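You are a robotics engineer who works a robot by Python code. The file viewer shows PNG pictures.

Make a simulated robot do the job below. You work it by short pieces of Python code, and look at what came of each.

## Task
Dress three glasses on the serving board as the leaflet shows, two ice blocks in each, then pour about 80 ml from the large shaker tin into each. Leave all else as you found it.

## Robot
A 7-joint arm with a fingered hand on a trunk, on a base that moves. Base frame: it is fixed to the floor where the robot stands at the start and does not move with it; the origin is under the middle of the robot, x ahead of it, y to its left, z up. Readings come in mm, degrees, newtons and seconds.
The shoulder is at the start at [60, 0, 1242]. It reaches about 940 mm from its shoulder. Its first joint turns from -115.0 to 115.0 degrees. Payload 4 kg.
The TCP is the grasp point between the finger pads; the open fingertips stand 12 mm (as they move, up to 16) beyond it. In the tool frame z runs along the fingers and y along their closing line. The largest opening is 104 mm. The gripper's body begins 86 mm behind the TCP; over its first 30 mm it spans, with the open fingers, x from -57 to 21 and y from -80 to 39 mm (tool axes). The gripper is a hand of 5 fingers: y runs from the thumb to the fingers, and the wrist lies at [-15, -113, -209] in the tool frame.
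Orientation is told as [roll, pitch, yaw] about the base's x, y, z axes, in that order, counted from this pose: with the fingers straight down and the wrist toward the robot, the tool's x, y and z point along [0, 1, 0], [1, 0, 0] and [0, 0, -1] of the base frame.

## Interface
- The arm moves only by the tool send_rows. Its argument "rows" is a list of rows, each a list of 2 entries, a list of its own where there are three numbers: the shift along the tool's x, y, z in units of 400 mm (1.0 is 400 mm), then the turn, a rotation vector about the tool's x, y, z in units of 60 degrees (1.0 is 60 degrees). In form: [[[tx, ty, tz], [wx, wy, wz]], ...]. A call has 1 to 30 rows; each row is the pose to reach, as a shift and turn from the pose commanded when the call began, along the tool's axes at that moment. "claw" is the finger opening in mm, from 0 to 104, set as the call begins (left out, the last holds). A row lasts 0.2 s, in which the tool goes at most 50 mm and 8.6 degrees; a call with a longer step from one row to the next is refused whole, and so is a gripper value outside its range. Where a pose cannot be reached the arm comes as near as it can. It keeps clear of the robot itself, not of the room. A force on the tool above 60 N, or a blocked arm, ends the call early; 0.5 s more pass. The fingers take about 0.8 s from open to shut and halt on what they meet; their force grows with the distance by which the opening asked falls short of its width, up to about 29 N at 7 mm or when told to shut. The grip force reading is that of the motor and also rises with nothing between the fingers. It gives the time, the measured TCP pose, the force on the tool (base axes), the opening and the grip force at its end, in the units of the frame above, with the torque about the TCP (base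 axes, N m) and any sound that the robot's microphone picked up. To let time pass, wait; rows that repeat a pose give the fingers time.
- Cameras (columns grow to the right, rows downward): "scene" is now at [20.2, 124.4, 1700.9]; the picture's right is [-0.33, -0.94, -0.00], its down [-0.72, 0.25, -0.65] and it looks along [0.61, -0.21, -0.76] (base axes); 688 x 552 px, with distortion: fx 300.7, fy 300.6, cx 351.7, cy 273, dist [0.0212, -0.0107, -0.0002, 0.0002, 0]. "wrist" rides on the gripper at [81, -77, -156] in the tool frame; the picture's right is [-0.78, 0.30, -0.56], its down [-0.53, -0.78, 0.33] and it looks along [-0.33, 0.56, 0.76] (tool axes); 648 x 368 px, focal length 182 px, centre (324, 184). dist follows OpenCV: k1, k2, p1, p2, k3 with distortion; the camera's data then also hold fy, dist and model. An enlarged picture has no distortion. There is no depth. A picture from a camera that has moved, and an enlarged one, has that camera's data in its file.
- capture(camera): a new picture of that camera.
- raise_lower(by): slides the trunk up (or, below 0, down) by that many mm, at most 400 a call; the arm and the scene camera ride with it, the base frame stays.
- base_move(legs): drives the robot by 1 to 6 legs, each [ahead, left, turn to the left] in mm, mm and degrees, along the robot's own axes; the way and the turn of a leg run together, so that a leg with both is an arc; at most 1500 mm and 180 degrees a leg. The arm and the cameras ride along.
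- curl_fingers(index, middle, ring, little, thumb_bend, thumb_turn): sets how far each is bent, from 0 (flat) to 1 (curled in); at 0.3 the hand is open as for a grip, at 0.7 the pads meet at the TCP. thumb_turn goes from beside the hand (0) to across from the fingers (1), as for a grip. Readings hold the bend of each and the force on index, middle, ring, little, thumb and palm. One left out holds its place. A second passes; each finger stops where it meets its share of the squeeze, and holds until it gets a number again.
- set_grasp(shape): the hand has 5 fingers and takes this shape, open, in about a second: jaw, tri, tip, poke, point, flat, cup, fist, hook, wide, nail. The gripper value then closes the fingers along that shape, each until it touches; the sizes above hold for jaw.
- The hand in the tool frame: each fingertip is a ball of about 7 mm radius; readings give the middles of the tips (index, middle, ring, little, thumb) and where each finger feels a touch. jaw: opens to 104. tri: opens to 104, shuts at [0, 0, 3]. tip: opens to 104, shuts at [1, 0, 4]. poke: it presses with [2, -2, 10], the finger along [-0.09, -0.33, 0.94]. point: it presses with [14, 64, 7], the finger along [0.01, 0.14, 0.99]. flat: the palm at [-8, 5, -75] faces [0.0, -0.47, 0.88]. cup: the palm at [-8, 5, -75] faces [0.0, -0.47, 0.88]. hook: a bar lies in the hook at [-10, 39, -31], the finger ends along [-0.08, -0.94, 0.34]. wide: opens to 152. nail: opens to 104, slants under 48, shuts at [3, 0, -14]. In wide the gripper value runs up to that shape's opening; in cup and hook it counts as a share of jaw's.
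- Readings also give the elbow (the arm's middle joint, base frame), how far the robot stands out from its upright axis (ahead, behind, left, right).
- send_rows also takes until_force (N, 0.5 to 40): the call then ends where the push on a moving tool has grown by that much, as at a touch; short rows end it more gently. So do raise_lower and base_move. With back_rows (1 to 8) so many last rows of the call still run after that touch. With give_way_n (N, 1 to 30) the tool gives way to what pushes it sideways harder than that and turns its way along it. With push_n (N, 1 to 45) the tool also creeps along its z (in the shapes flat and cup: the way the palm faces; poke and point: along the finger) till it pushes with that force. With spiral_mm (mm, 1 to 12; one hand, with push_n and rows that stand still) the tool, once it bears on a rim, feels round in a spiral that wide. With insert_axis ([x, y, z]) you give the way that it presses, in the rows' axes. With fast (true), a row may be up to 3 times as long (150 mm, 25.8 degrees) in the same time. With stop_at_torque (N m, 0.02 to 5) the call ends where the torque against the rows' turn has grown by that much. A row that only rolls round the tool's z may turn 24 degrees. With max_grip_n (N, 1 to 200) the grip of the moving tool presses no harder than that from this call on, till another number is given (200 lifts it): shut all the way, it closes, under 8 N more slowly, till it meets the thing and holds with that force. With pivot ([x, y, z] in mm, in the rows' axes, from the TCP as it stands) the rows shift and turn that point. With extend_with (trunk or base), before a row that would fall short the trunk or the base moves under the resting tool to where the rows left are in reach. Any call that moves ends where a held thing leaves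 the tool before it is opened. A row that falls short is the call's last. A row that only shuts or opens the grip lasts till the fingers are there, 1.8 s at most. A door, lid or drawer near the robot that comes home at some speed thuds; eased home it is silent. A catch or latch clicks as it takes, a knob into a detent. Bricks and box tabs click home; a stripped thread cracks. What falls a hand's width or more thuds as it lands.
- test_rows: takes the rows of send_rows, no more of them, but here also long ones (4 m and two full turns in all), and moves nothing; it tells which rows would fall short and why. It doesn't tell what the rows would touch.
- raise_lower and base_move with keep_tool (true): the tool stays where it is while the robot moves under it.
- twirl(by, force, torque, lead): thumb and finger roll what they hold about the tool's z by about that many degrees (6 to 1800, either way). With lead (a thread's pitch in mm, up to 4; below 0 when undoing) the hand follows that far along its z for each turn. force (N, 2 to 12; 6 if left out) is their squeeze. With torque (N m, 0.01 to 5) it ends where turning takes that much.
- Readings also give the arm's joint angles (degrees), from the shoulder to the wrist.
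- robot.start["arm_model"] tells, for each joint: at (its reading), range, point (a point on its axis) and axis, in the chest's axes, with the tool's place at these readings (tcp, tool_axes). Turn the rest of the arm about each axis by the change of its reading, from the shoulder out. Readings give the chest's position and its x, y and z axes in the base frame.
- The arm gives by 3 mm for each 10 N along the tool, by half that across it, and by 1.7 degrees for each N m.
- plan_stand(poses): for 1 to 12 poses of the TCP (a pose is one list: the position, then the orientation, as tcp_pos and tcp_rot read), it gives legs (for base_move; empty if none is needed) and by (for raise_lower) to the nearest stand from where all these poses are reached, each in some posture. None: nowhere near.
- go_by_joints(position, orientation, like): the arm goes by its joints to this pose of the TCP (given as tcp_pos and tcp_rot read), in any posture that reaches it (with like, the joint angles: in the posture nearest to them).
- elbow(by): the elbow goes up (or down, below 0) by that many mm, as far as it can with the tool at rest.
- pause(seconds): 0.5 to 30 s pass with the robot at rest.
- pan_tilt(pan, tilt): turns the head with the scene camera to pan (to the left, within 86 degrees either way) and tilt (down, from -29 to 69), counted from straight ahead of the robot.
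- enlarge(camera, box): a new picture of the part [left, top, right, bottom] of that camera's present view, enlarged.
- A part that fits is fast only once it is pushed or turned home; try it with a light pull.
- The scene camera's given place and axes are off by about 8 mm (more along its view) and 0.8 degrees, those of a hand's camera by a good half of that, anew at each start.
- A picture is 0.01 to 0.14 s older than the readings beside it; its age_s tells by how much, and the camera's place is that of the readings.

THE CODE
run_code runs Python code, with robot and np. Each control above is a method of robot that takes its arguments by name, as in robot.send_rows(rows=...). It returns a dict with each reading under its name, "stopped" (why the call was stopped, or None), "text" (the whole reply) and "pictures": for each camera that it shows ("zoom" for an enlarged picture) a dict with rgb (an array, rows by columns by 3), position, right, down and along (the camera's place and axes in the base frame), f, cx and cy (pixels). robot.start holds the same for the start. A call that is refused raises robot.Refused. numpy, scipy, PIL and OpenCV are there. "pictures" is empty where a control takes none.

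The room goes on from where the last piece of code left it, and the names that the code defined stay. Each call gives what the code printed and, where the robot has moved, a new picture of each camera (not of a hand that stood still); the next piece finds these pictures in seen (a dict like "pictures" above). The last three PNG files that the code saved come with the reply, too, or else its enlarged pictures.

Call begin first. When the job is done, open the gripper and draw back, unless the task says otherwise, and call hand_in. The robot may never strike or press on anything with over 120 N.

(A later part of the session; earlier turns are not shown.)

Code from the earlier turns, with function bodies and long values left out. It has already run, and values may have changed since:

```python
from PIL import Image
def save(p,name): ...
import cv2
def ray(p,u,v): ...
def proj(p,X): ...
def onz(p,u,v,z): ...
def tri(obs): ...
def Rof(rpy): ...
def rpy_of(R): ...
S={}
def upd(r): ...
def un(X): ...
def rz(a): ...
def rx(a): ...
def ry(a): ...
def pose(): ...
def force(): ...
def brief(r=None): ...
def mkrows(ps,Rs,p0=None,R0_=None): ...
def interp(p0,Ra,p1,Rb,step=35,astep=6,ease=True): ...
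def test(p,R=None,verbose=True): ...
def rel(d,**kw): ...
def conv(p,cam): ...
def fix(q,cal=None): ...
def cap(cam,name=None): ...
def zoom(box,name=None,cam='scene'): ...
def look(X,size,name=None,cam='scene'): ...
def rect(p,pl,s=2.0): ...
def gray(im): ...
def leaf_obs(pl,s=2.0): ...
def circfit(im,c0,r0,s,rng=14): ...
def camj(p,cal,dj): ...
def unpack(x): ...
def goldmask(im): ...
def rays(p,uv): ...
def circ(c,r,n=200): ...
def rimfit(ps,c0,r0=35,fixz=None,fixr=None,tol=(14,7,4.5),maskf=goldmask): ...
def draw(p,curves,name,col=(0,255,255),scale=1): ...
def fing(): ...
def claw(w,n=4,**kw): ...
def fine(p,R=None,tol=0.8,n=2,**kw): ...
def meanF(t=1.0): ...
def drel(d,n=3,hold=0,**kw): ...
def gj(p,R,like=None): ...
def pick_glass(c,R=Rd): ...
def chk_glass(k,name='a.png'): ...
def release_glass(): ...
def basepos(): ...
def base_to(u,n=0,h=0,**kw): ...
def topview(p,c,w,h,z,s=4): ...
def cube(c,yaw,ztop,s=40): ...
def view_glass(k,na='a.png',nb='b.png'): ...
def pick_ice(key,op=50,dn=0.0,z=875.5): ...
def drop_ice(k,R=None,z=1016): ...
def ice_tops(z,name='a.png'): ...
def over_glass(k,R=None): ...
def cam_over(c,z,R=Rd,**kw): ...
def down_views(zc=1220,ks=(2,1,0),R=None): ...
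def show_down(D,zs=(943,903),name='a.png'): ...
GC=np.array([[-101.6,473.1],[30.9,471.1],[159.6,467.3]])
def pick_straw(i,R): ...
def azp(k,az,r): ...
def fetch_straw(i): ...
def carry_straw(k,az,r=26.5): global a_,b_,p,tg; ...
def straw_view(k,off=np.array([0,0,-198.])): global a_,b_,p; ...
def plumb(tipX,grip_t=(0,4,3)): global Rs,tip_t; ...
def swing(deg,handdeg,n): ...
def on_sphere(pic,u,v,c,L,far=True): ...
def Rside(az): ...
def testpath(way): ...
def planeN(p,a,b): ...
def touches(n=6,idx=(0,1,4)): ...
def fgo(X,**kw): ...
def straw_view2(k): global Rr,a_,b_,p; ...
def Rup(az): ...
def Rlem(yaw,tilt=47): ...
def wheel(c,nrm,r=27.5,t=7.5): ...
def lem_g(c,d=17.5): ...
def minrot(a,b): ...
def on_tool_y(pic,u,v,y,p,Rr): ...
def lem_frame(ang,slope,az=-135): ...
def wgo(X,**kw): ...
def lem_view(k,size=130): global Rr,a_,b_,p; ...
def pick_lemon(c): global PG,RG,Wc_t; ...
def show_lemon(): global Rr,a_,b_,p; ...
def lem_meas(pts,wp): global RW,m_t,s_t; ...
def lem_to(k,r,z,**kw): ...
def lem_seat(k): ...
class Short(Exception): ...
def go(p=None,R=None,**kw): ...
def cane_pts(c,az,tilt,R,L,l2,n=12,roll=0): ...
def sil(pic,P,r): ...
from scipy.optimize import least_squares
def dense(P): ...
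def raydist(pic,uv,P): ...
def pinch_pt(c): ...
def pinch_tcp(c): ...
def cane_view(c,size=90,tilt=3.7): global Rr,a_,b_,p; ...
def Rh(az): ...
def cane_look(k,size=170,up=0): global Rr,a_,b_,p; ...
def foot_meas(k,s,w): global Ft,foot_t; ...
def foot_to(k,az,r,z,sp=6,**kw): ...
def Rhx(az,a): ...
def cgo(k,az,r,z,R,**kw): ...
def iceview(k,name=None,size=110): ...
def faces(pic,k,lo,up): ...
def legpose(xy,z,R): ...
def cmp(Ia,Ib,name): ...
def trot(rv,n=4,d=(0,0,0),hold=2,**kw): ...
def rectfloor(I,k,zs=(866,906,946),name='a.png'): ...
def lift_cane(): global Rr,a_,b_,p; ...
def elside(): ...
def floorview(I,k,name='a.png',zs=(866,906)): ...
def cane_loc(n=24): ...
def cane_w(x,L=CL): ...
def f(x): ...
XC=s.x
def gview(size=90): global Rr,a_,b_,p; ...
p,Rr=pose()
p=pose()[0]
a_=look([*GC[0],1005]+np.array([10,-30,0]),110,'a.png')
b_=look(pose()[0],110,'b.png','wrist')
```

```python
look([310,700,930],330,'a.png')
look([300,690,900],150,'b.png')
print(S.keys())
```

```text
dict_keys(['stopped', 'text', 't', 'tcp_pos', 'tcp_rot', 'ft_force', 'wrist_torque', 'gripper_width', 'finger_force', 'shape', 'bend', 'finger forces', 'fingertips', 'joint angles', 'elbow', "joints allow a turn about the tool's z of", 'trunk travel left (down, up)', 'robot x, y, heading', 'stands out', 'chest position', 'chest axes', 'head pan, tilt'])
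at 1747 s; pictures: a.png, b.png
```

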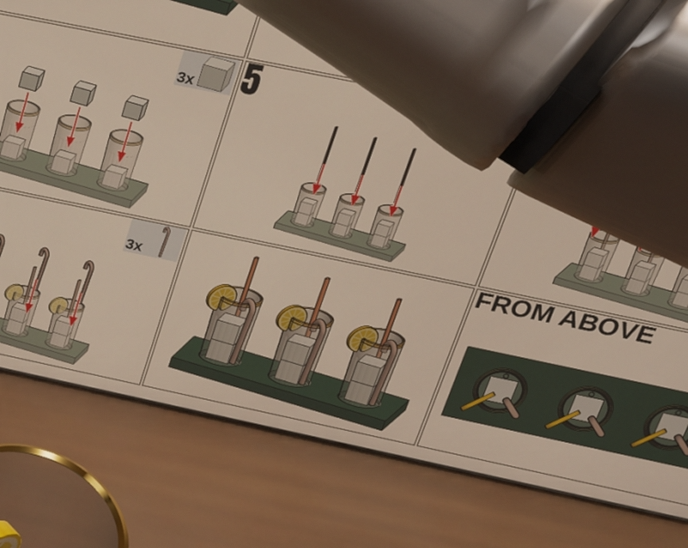

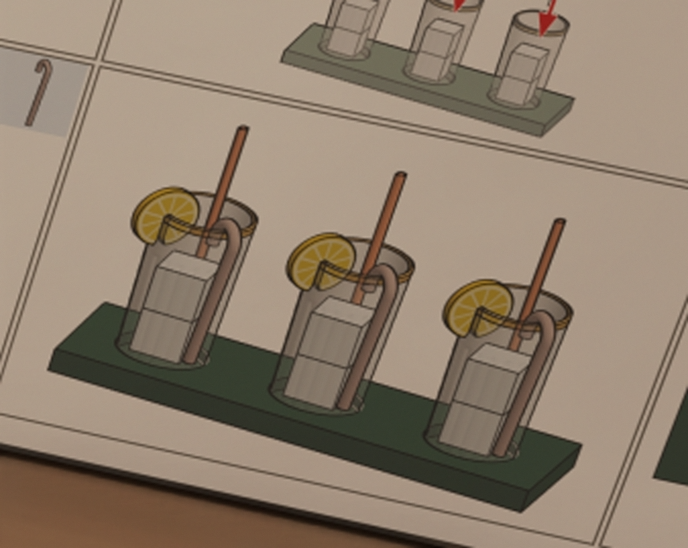

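```python
go([-40,450,1190],Rh(250),astep=7)
go([60,450,1190],Rh(185),astep=7)
base_to(420,-20,0)
elside()
testpath([([395,540,1190],Rh(180)),([395,545,1045],Rh(180))])
```

```text
t 1750.0 p [ -38.1  450.8 1189.6] eul [ 0.  -0.4 70.2] F [0.1 0.1 0.7] w 16.8 gf 0.0 J [ 38.  56.  89. 103. -51.  45. -10.] stop None
t 1752.9 p [  58.7  448.2 1189.1] eul [ 0.  -0.1  4.8] F [ 0.1 -0.6  0.6] w 16.8 gf 0.0 J [ 40.  13.  68. 119. -54.  30.  61.] stop None
base (array([419.5, -20.6]), np.float64(0.4559511630739266)) None
t 1754.7 p [ 273.9  451.6 1189.8] eul [-0.2 -0.2  5. ] F [-0.6 -0.4  0.2] w 16.8 gf 0.1 J [ 39.  13.  67. 119. -54.  30.  61.] stop None
elbow [ 472.3  103.  1595.2] right of plane 73
4 every row is in reach
fingertips at the last pose, as now bent (base frame): [[668.0, 159.0, 1041.0], [661.0, 138.0, 1092.0], [672.0, 125.0, 1099.0], [679.0, 116.0, 1106.0], [646.0, 134.0, 1041.0]]
at 1755 s; pictures: scene, wrist
```

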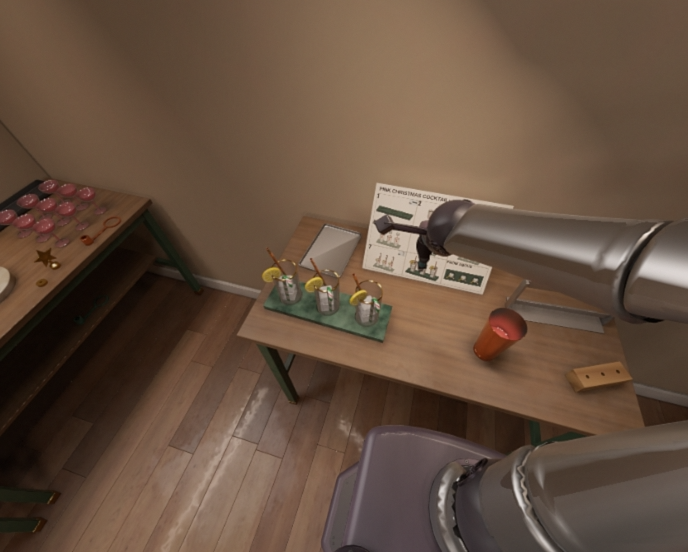

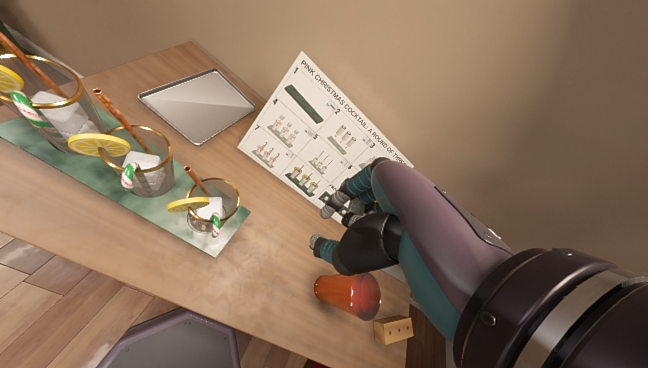

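```python
go([365,560,1190],Rh(180))
go([365,580,985],Rh(180),step=25,hold=1)
w=cap('wrist'); print(w['position'])
# leaflet plane: bottom edge n=660,z=841 ; top n=814,z=1110
e1=np.array([1.,0,0]); e2=np.array([0,154,269.]); e2/=np.linalg.norm(e2); O=np.array([0,660,841.])
def leafview(u,v,wd,name,ppm=8):
    X=O+e1*u+e2*v; I=look(X,wd*1.7,None,'wrist')
    W=int(wd*ppm); H=int(wd*0.75*ppm)
    uu,vv=np.meshgrid((np.arange(W)-W/2)/ppm,(H/2-np.arange(H))/ppm)
    P=X+uu[...,None]*e1+vv[...,None]*e2
    q=proj(I,P.reshape(-1,3)).reshape(H,W,2).astype(np.float32)
    Image.fromarray(cv2.remap(I['rgb'],q[...,0],q[...,1],cv2.INTER_CUBIC)).save(name)
leafview(305,55,130,'a.png'); leafview(170,55,130,'b.png'); leafview(290,55,55,'c.png',16)
```

```text
t 1757.3 p [ 365.8  560.4 1190.1] eul [-0.   0.2 -0.1] F [-0.3 -0.3 -0.6] w 16.8 gf 0.1 J [ 40.  29.  59. 104. -59.  33.  50.] stop None
t 1759.9 p [364.7 579.3 984.1] eul [-0.   0.2 -0.1] F [ 0.2 -0.2 -0.6] w 16.8 gf 0.0 J [  22.   52.   35.  104. -116.   24.  102.] stop None
[ 281.3  508.8 1139.1]
at 1760 s; pictures: scene, wrist, a.png, b.png, c.png
```

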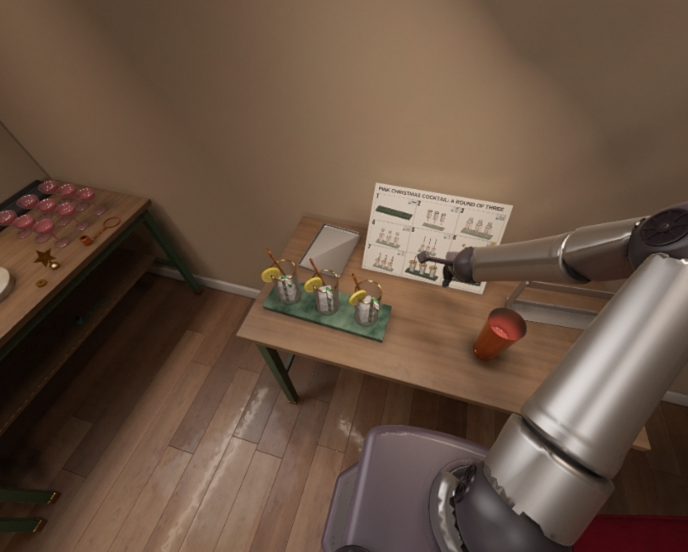

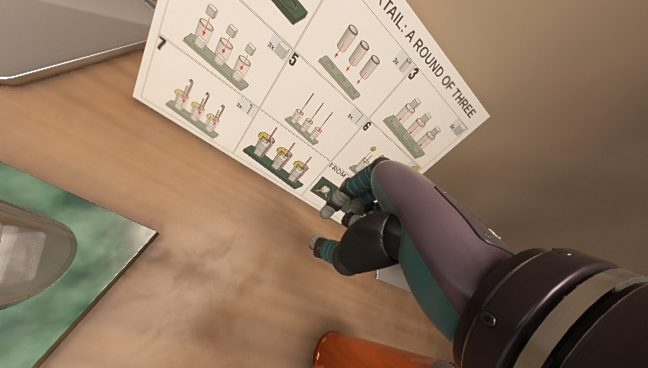

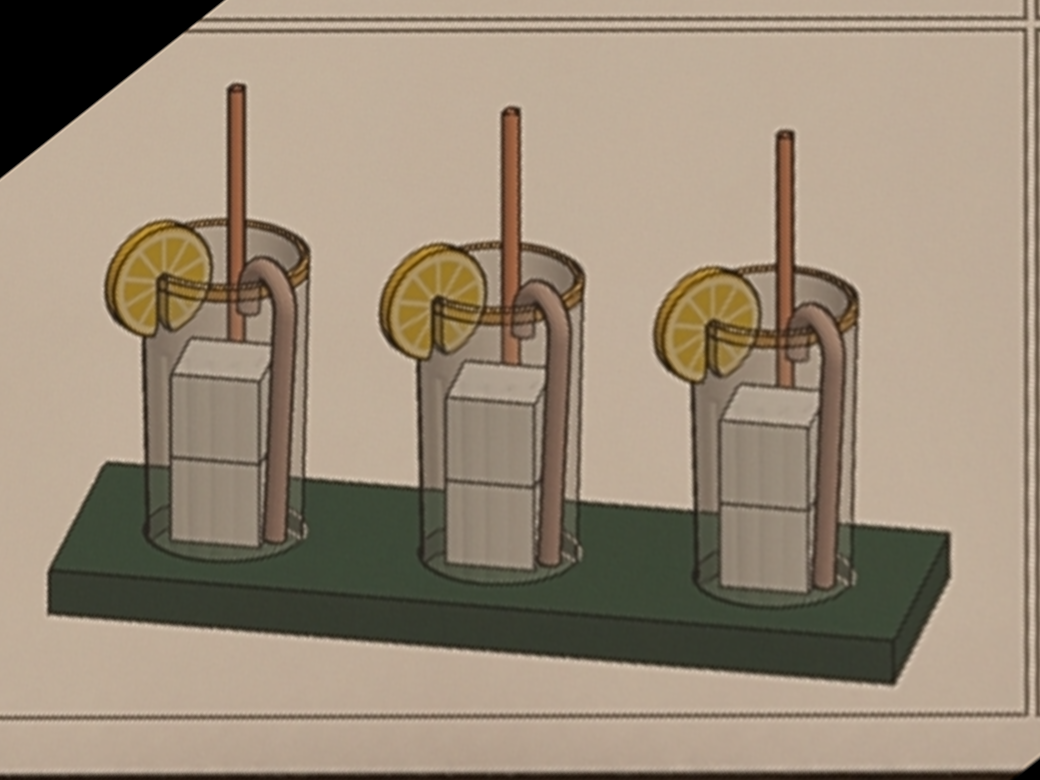

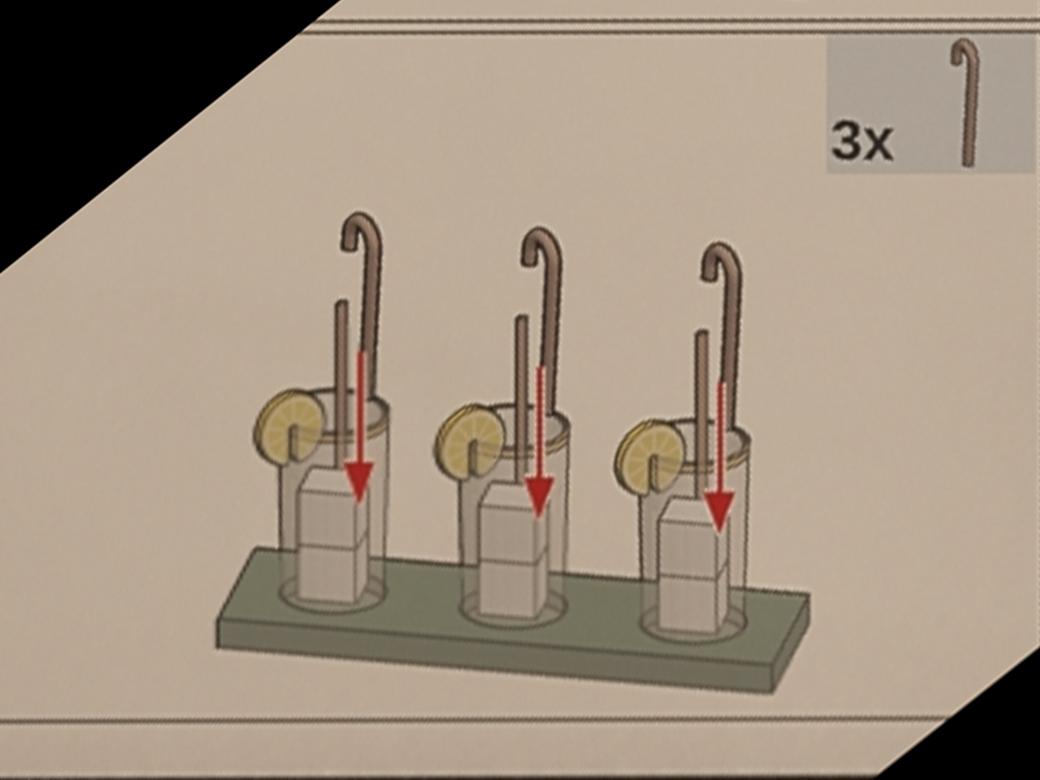

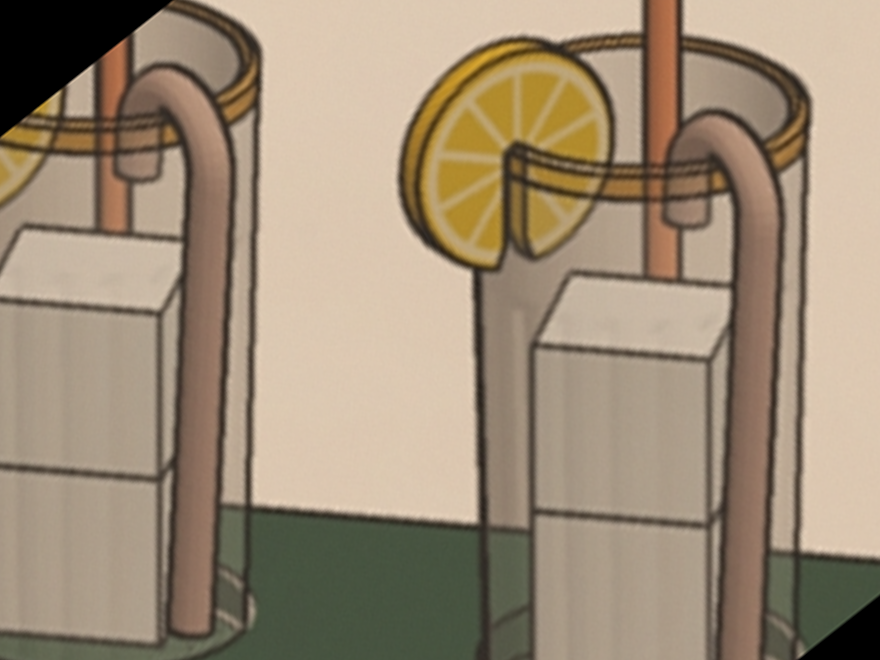

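```python
print(XC)
go([365,560,1170],Rh(180))
go([250,430,1170],Rh(240),astep=7)
elside()
c2=np.r_[azp(2,-45,47),1004]
testpath([(c2+[0,0,160],Rh(315)),(c2,Rh(315)),(c2+[0,0,160],Rh(315)),(c2+[0,0,160],Rh(225)),(c2+[0,0,160],Rh(135)),(c2,Rh(135))])
```

```text
[-134.5  462.  1025.     0.6    0.    -2.4]
t 1762.1 p [ 364.7  560.8 1171.8] eul [ 0.3 -0.4  0.1] F [ 0.2 -0.9  0.8] w 16.8 gf 0.0 J [ 36.  29.  52. 105. -61.  30.  53.] stop None
t 1764.7 p [ 249.8  429.1 1170.2] eul [-0.2  0.1 59.6] F [-0.8  0.3 -0.3] w 16.8 gf 0.1 J [ 54.  51.  90. 115. -50.  38.  -4.] stop None
elbow [ 638.6  197.9 1471.7] right of plane 243
20 every row is in reach
fingertips at the last pose, as now bent (base frame): [[448.0, 199.0, 999.0], [428.0, 190.0, 1050.0], [427.0, 172.0, 1058.0], [426.0, 161.0, 1065.0], [415.0, 197.0, 1000.0]]
at 1765 s; pictures: scene, wrist
```

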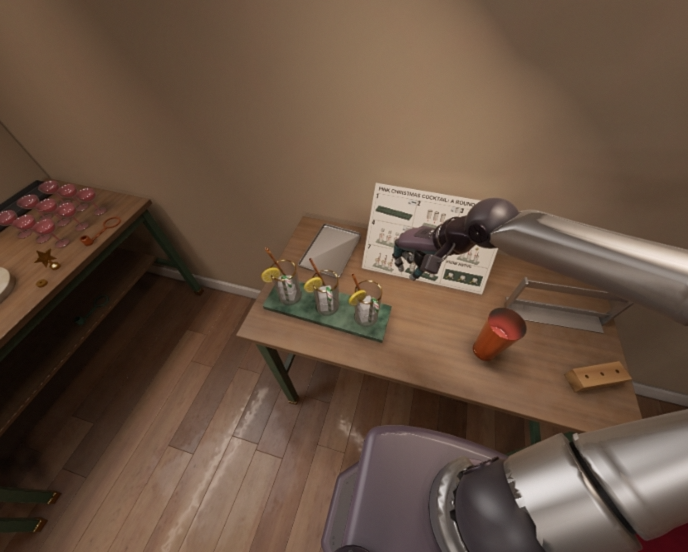

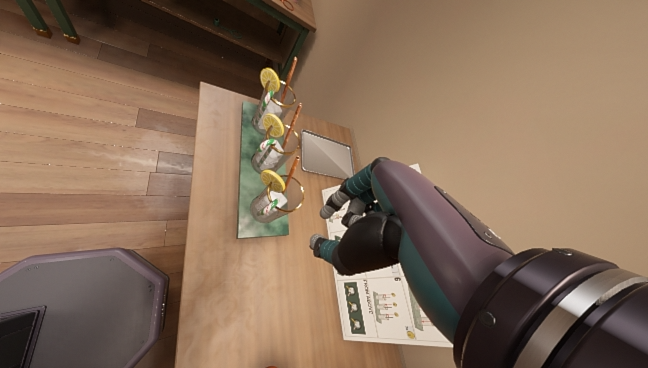

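```python
leafview(450,55,140,'c.png',7)
k=2
go(np.r_[azp(2,-48,50),1110],Rh(310),astep=7)
go(np.r_[azp(2,-48,50),1045],Rh(310),step=20,hold=1)
def hookview(k,size=90,az=-50):
    global a_,b_,p,Rr
    p,Rr=pose(); X=np.r_[azp(k,az,38),995]
    a_=look(X,size,'a.png'); b_=look(X,size*1.3,'b.png','wrist')
hookview(2)
```

```text
t 1767.9 p [ 191.8  429.3 1109.2] eul [  0.2  -0.3 130.2] F [0.6 1.  0.1] w 16.8 gf 0.1 J [ 28.  81.  91.  89. -46.  78. -72.] stop None
t 1769.5 p [ 194.6  430.8 1045.6] eul [ -0.2  -0.1 130.2] F [-0.1 -0.1  0. ] w 16.8 gf 0.0 J [ 28.  86.  86.  90. -50.  74. -74.] stop None
at 1770 s; pictures: scene, wrist, c.png, a.png, b.png
```

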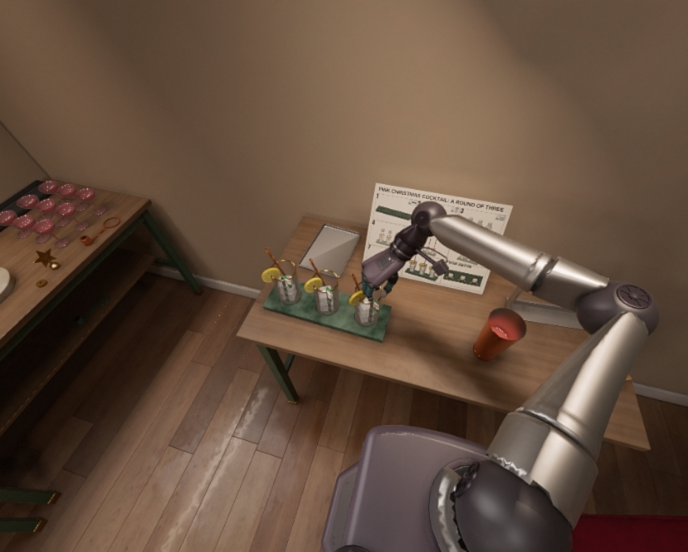

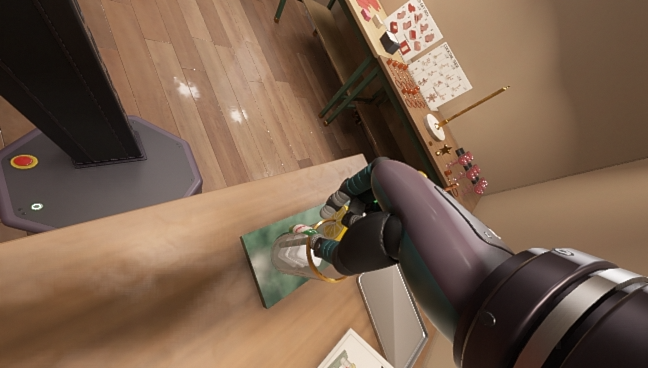

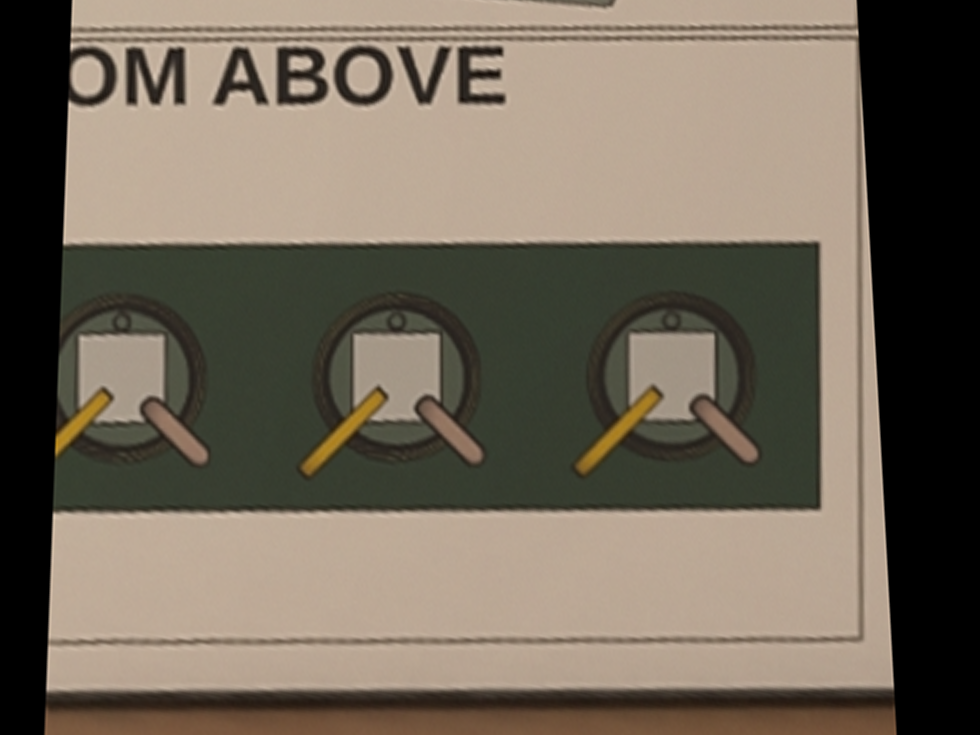

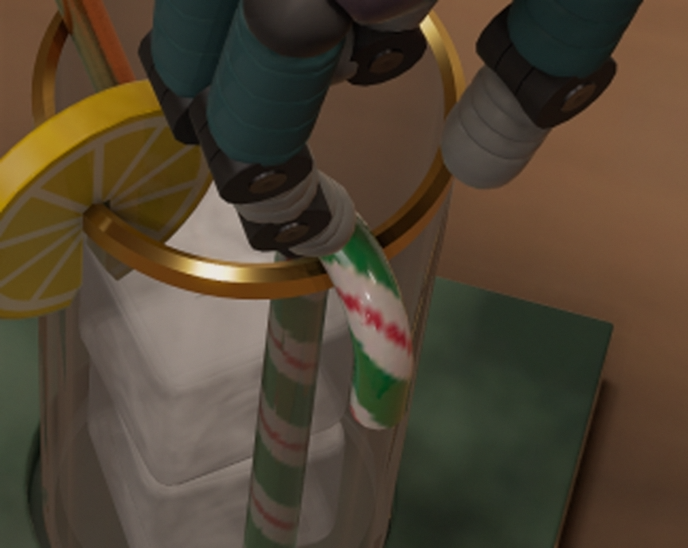

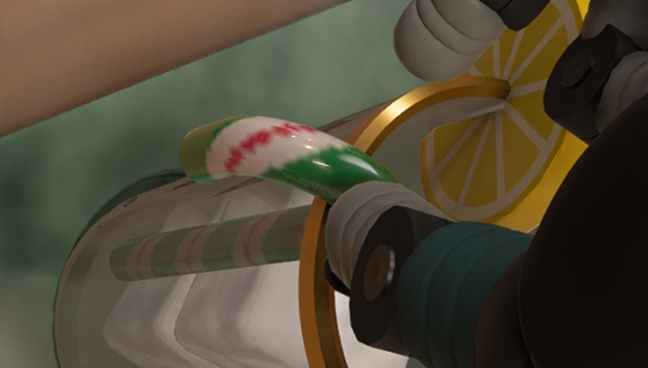

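```python
def cpts(x,n=40): return cane_pts(x[:3],x[3],x[4],15,120,13,n,x[5])
def dense(P,st=0.5):
    o=[]
    for a,b in zip(P[:-1],P[1:]):
        m=max(1,int(np.linalg.norm(b-a)/st)); o+=[a+(b-a)*i/m for i in range(m)]
    return np.array(o+[P[-1]])
def segdist(o,d,P):
    M=np.eye(3)-np.outer(d,d); Q=(P-o)@M; a=Q[:-1]; b=Q[1:]-a
    t=np.clip(-(a*b).sum(1)/((b*b).sum(1)+1e-9),0,1); return np.linalg.norm(a+t[:,None]*b,axis=1).min()
def canefit(obs,x0,ends=()):
    "obs: (pic, 'arc'|'leg', [uv..]); ends: (pic,0|-1,uv)"
    rays=[(kind,ray(pic,*uv)) for pic,kind,L in obs for uv in L]; er=[(i,ray(pic,*uv)) for pic,i,uv in ends]
    def f(x):
        P=cpts(x); parts={'leg':P[:6],'arc':P[14:],'in':P[1:24]}
        r=[segdist(o,d,parts[kd])-5 for kd,(o,d) in rays]
        for i,(o,d) in er: r+=list(0.5*(np.eye(3)-np.outer(d,d))@(P[i]-o))
        return np.array(r)
    s=least_squares(f,np.array(x0,float),loss='soft_l1',f_scale=0.7); print('cane',s.x,'rms',np.sqrt(np.mean(s.fun**2)).round(2)); return s.x
def caneover(x,tips=True):
    P=cpts(x,14); t=[np.array([p+Rr@np.array(S['fingertips'][i])]) for i in (0,4)] if tips else []
    draw(a_,sil(a_,P,5)+t,'a.png'); draw(b_,sil(b_,P,5)+t,'b.png')
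obs=[(a_,'arc',[(358,215),(385,255),(403,295),(413,340),(408,400),(322,260),(335,295),(350,335),(353,380)]),
     (a_,'leg',[(270,300),(259,400),(247,520),(326,300),(314,410),(299,520)]),
     (b_,'arc',[(200,128),(240,116),(290,122),(340,140),(390,173),(215,180),(250,176),(285,185),(320,198)]),
     (b_,'leg',[(130,243),(200,227),(290,210),(130,281),(200,274),(290,262)])]
X2=canefit(obs,[*azp(2,-50,38),991,-50,0,0],[(a_,-1,(378,410)),(b_,0,(125,262))])
caneover(X2); d=X2[:2]-GC[2]; print(np.linalg.norm(d),np.degrees(np.arctan2(d[1],d[0])))
```

```text
cane [185.8 436.9 990.6 -49.9   0.   -0.5] rms 0.27
40.12527410914354 -49.16326571922918
at 1770 s; pictures: a.png, b.png
```

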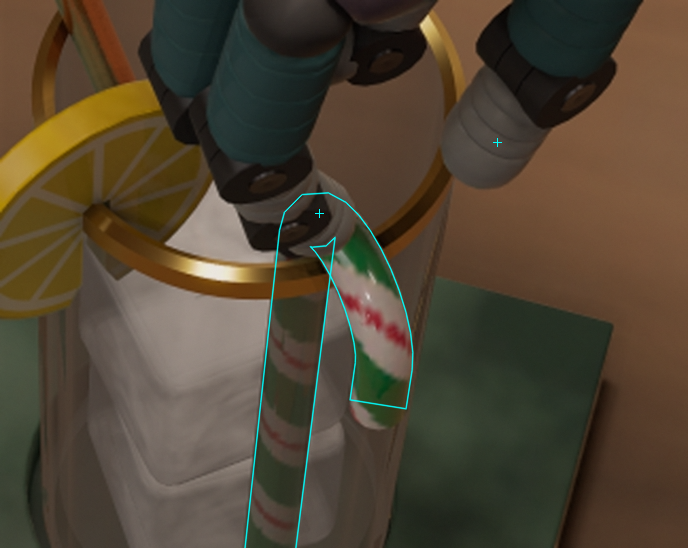

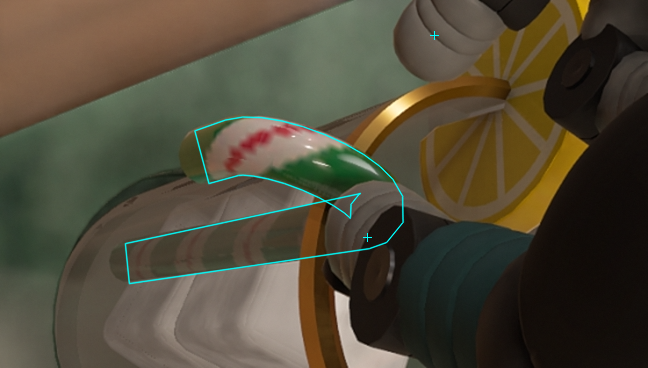

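```python
def pinch_target(x,ang=28,rad=14.0):
    az=x[3]; h=np.array([np.cos(np.radians(az)),np.sin(np.radians(az)),0]); P=cpts(x,181); q=P[2+90+int(ang)]
    q=x[:3]+(q-x[:3])*rad/15
    R=Rh(az%360); return q-R@np.array([0.4,-0.6,3.8]),R
Tg,Rg=pinch_target(X2); print(Tg)
fine(Tg+[0,0,22],Rg,step=6)
drel(Tg-pose()[0],n=6,hold=1,until_force=1.5)
print(pose()[0]-Tg,S.get('touch'),S['finger forces'])
hookview(2); caneover(X2)
```

```text
[ 189.4  431.9 1006.8]
t 1772.3 p [ 188.5  429.8 1027.9] eul [  0.   -0.3 130.1] F [0.2 0.3 0.3] w 16.8 gf 0.0 J [ 27.  87.  85.  89. -51.  72. -75.] stop None
t 1774.4 p [ 189.4  433.3 1007. ] eul [  0.   -0.3 130.2] F [-0.5 -0.6  0.6] w 16.8 gf 0.1 J [ 27.  89.  83.  89. -53.  71. -76.] stop None
[-0.   1.4  0.2] None [0.1, 0.1, 0.0, 0.0, 0.0, 0.0]
at 1774 s; pictures: scene, wrist, a.png, b.png
```

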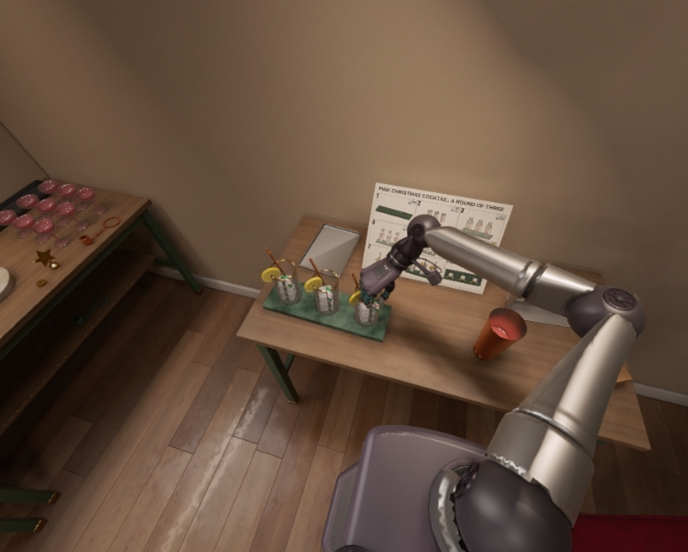

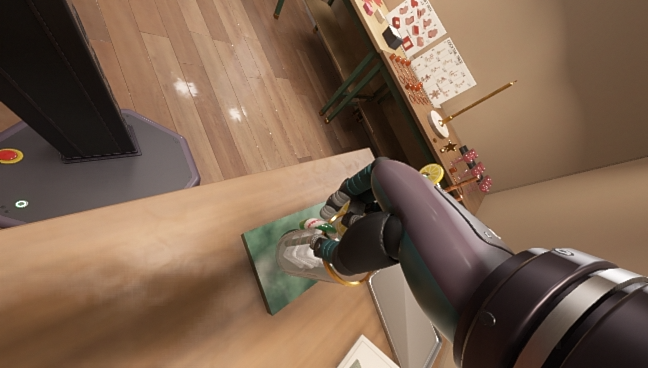

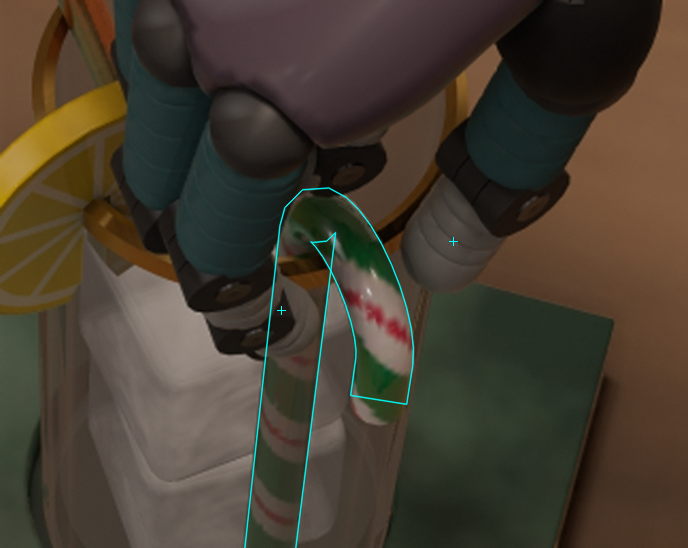

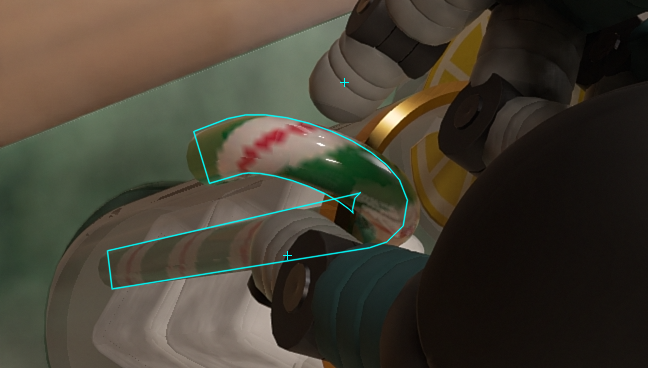

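```python
drel([0,-1.1,0],n=1,hold=1)
claw(0,8,max_grip_n=3.5); brief()
touches(1,(0,4))
drel([0,0,30],n=6,until_force=2.0)
touches(1,(0,4))
hookview(2,150)
```

```text
t 1774.9 p [ 189.8  431.5 1007.6] eul [  0.   -0.3 130.2] F [-1.   0.3 -0.4] w 16.8 gf 0.1 J [ 27.  89.  83.  89. -53.  71. -76.] stop None
t 1777.0 p [ 189.7  431.6 1007.6] eul [  0.   -0.3 130.1] F [-0.1  0.  -0.5] w 0.0 gf 3.5 J [ 27.  89.  83.  89. -53.  71. -76.] stop None
touch [[nan, nan, nan], [nan, nan, nan]] tips [[1.8, 3.1, 3.9], [0.8, -7.5, 3.4]] w 0.0 ff [0.1, 0.0, 0.0, 0.0, 0.1, 0.0]
t 1779.3 p [ 188.7  433.1 1037.3] eul [  0.   -0.3 130.2] F [-0.4  0.2 -0.7] w 0.0 gf 3.7 J [ 27.  86.  85.  89. -50.  73. -75.] stop None
touch [[nan, nan, nan], [nan, nan, nan]] tips [[1.8, 3.1, 3.9], [0.8, -7.5, 3.4]] w 0.0 ff [0.2, 0.0, 0.0, 0.0, 0.1, 0.0]
at 1780 s; pictures: scene, wrist, a.png, b.png
```

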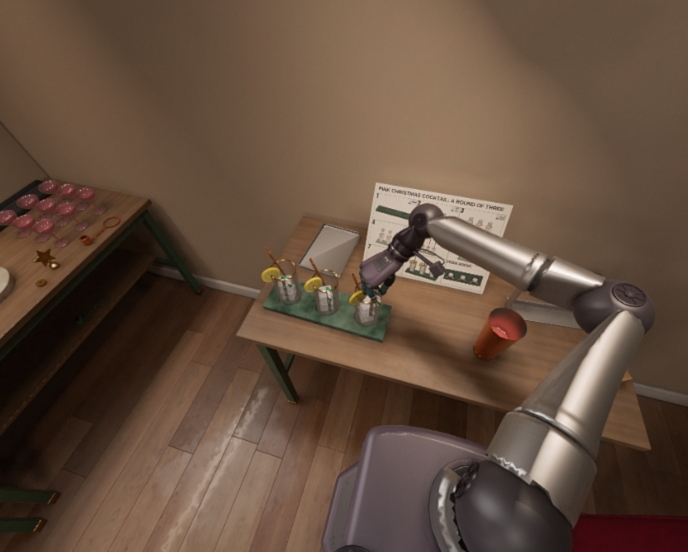

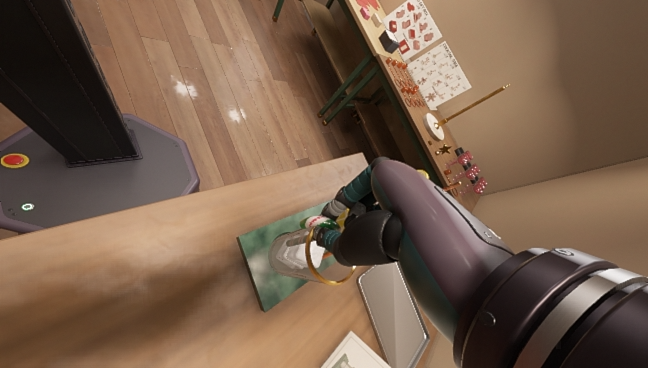

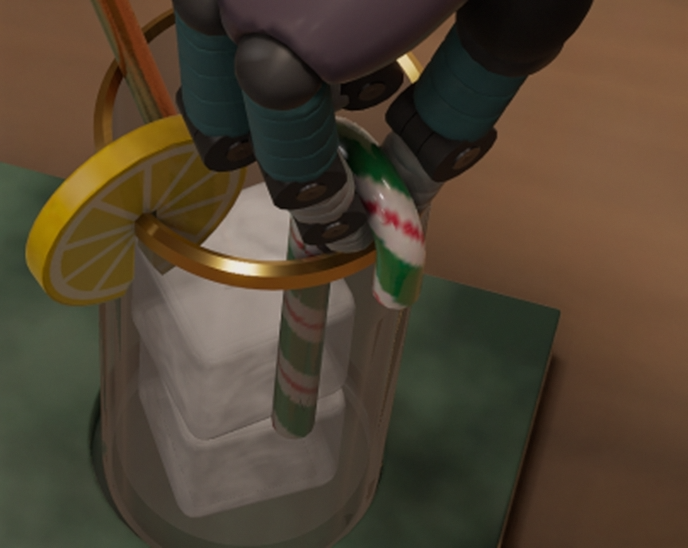

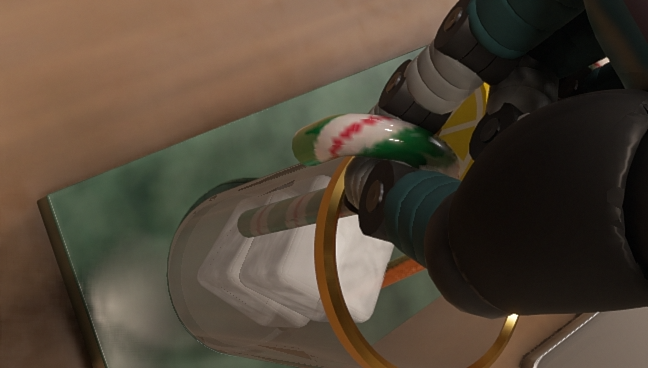

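```python
drel(np.r_[azp(2,-50,36),1090]-pose()[0],n=8,until_force=2.0)
drel(np.r_[azp(2,-50,24),1130]-pose()[0],n=8)
drel([0,0,35],n=6,hold=2)
touches(2,(0,4))
foot_t=np.array([5,0,124.])
cane_look(2,230,55)
```

```text
t 1782.5 p [ 182.   436.8 1090.6] eul [  0.   -0.3 130.1] F [ 0.8  0.4 -0.5] w 0.0 gf 2.9 J [ 26.  82.  89.  87. -47.  77. -73.] stop None
t 1784.7 p [ 176.8  452.1 1128.5] eul [  0.   -0.3 130.2] F [ 0.7 -0.3  0.7] w 0.0 gf 2.8 J [ 24.  79.  92.  82. -44.  81. -72.] stop None
t 1786.8 p [ 174.3  452.4 1163.9] eul [  0.   -0.3 130.2] F [-0.6 -0.  -0.5] w 0.0 gf 2.9 J [ 23.  76.  95.  80. -42.  84. -71.] stop None
touch [[nan, nan, nan], [nan, nan, nan]] tips [[1.8, 3.1, 3.9], [0.8, -7.5, 3.4]] w 0.0 ff [0.2, 0.0, 0.0, 0.0, 0.0, 0.0]
at 1788 s; pictures: scene, wrist, a.png, b.png
```

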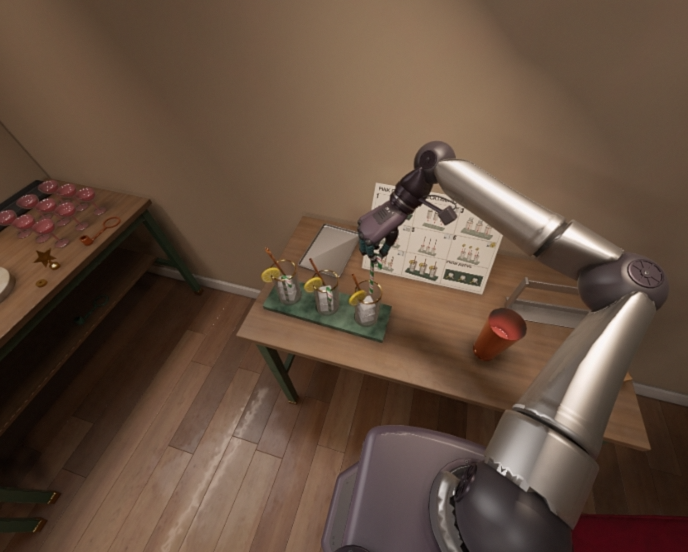

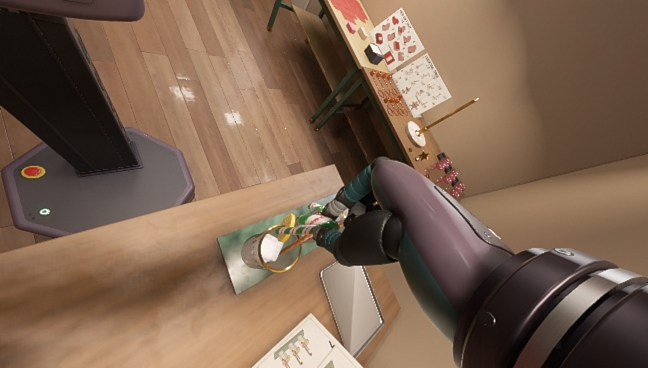

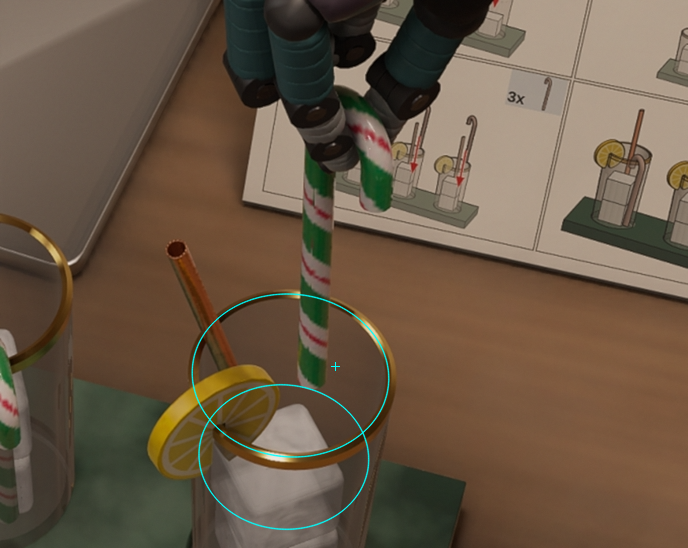

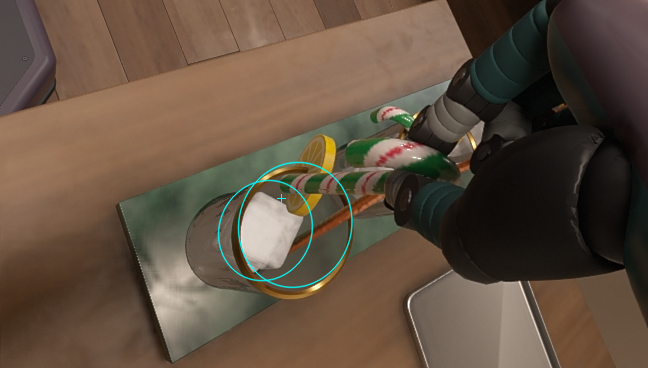

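```python
foot_meas(2,(311,379),(285,185))
pT=np.r_[azp(2,-45,62),1165]
go(pT,Rh(290),step=6,astep=3)
go(pT,Rh(215),astep=4)
go(pT,Rh(135),astep=4,hold=2)
touches(2,(0,4))
cane_look(2,230,55)
```

```text
foot [ 172.3  442.4 1036.8] res [0.6 0.6] tool [  4.6   8.5 128.2] r 27.9 az -63.0
t 1790.9 p [ 203.   422.3 1164.4] eul [ -0.2   0.2 110.1] F [ 0.6 -1.   0.5] w 0.0 gf 3.3 J [ 36.  72.  95.  96. -43.  69. -53.] stop None
t 1796.5 p [ 203.8  424.1 1163.3] eul [-0.2  0.3 35.1] F [-0.1 -0.1 -0.4] w 0.0 gf 3.1 J [ 36.  24.  71. 120. -52.  21.  35.] stop None
t 1801.6 p [ 203.1  425.4 1167.8] eul [  0.1  -0.1 -45.2] F [0.5 0.3 0.2] w 0.0 gf 3.2 J [-10.  26.  42. 105. -58.  73. 122.] stop None
  !! off by 3.4 0.2
touch [[nan, nan, nan], [nan, nan, nan]] tips [[1.8, 3.1, 3.9], [0.8, -7.5, 3.4]] w 0.0 ff [0.1, 0.0, 0.0, 0.0, 0.0, 0.1]
at 1803 s; pictures: scene, wrist, a.png, b.png
```

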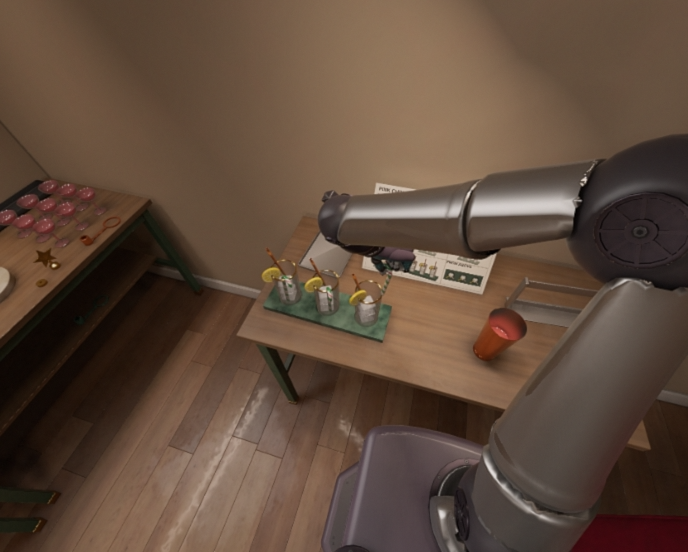

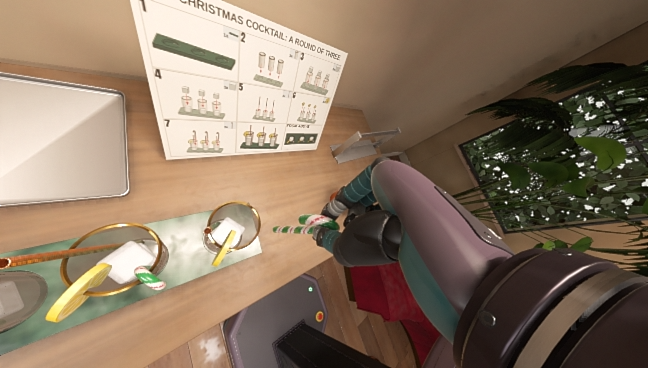

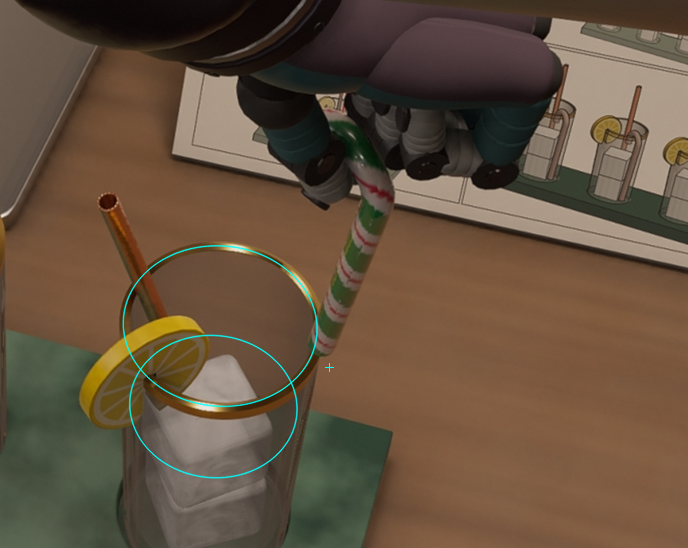

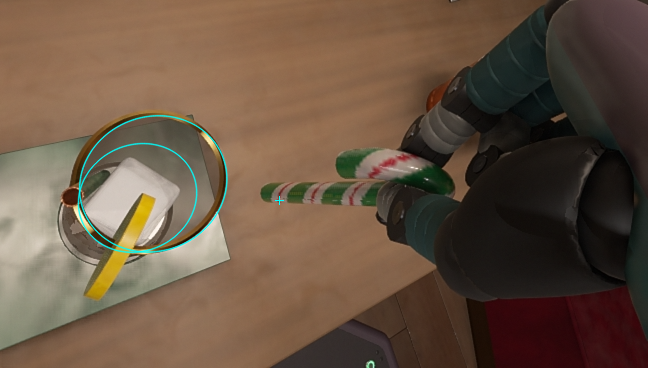

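```python
foot_meas(2,(322,346),(268,192))
x=rimfit([look([*GC[2],1001],130,None),look([*GC[2],1001],130,None,'wrist')],[*GC[2],1000],37,fixz=1000)
print(GC)
a_=look(p+[0,0,-5],90,'a.png'); b_=look(p+[0,0,-15],110,'b.png','wrist')
```

```text
foot [ 201.6  440.6 1041.1] res [0.5 0.5] tool [ 12.4   9.7 126.5] r 49.7 az -32.0
rim [ 159.1  468.5 1000.    37.5] n [605, 617] rms 1.86
[[-101.   473.5]
 [  30.9  471.1]
 [ 159.6  467.3]]
at 1803 s; pictures: a.png, b.png
```

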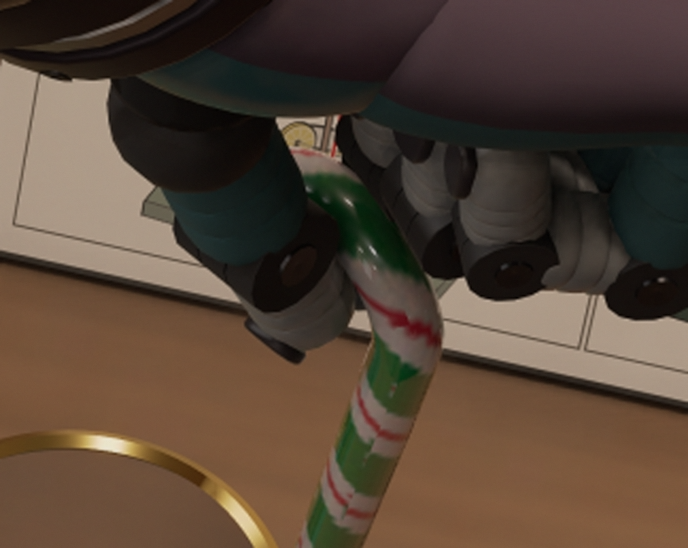

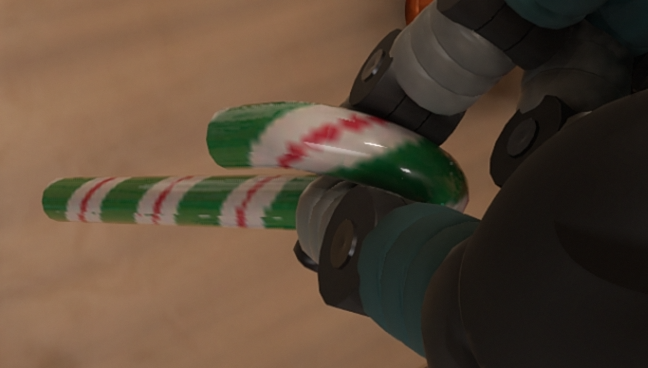

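```python
GC[2]=np.array([159.4,468.0])
Rp=Rhx(135,-4.3)
go(np.r_[azp(2,-45,64),1160],Rp,step=5,astep=2)
go(np.r_[azp(2,-45,62),1040],Rp,step=10,hold=2)
cane_look(2,230,55)
```

```text
t 1803.9 p [ 204.8  421.5 1158.9] eul [ -4.    0.3 -45.1] F [-0.9  0.7  0.5] w 0.0 gf 3.0 J [ -8.  26.  43. 105. -55.  70. 120.] stop None
t 1807.2 p [ 203.9  423.2 1038.6] eul [ -4.3  -0.2 -45.1] F [-0.5 -0.8 -0.1] w 0.0 gf 3.0 J [-13.  41.  36. 108. -68.  62. 136.] stop None
at 1807 s; pictures: scene, wrist, a.png, b.png
```

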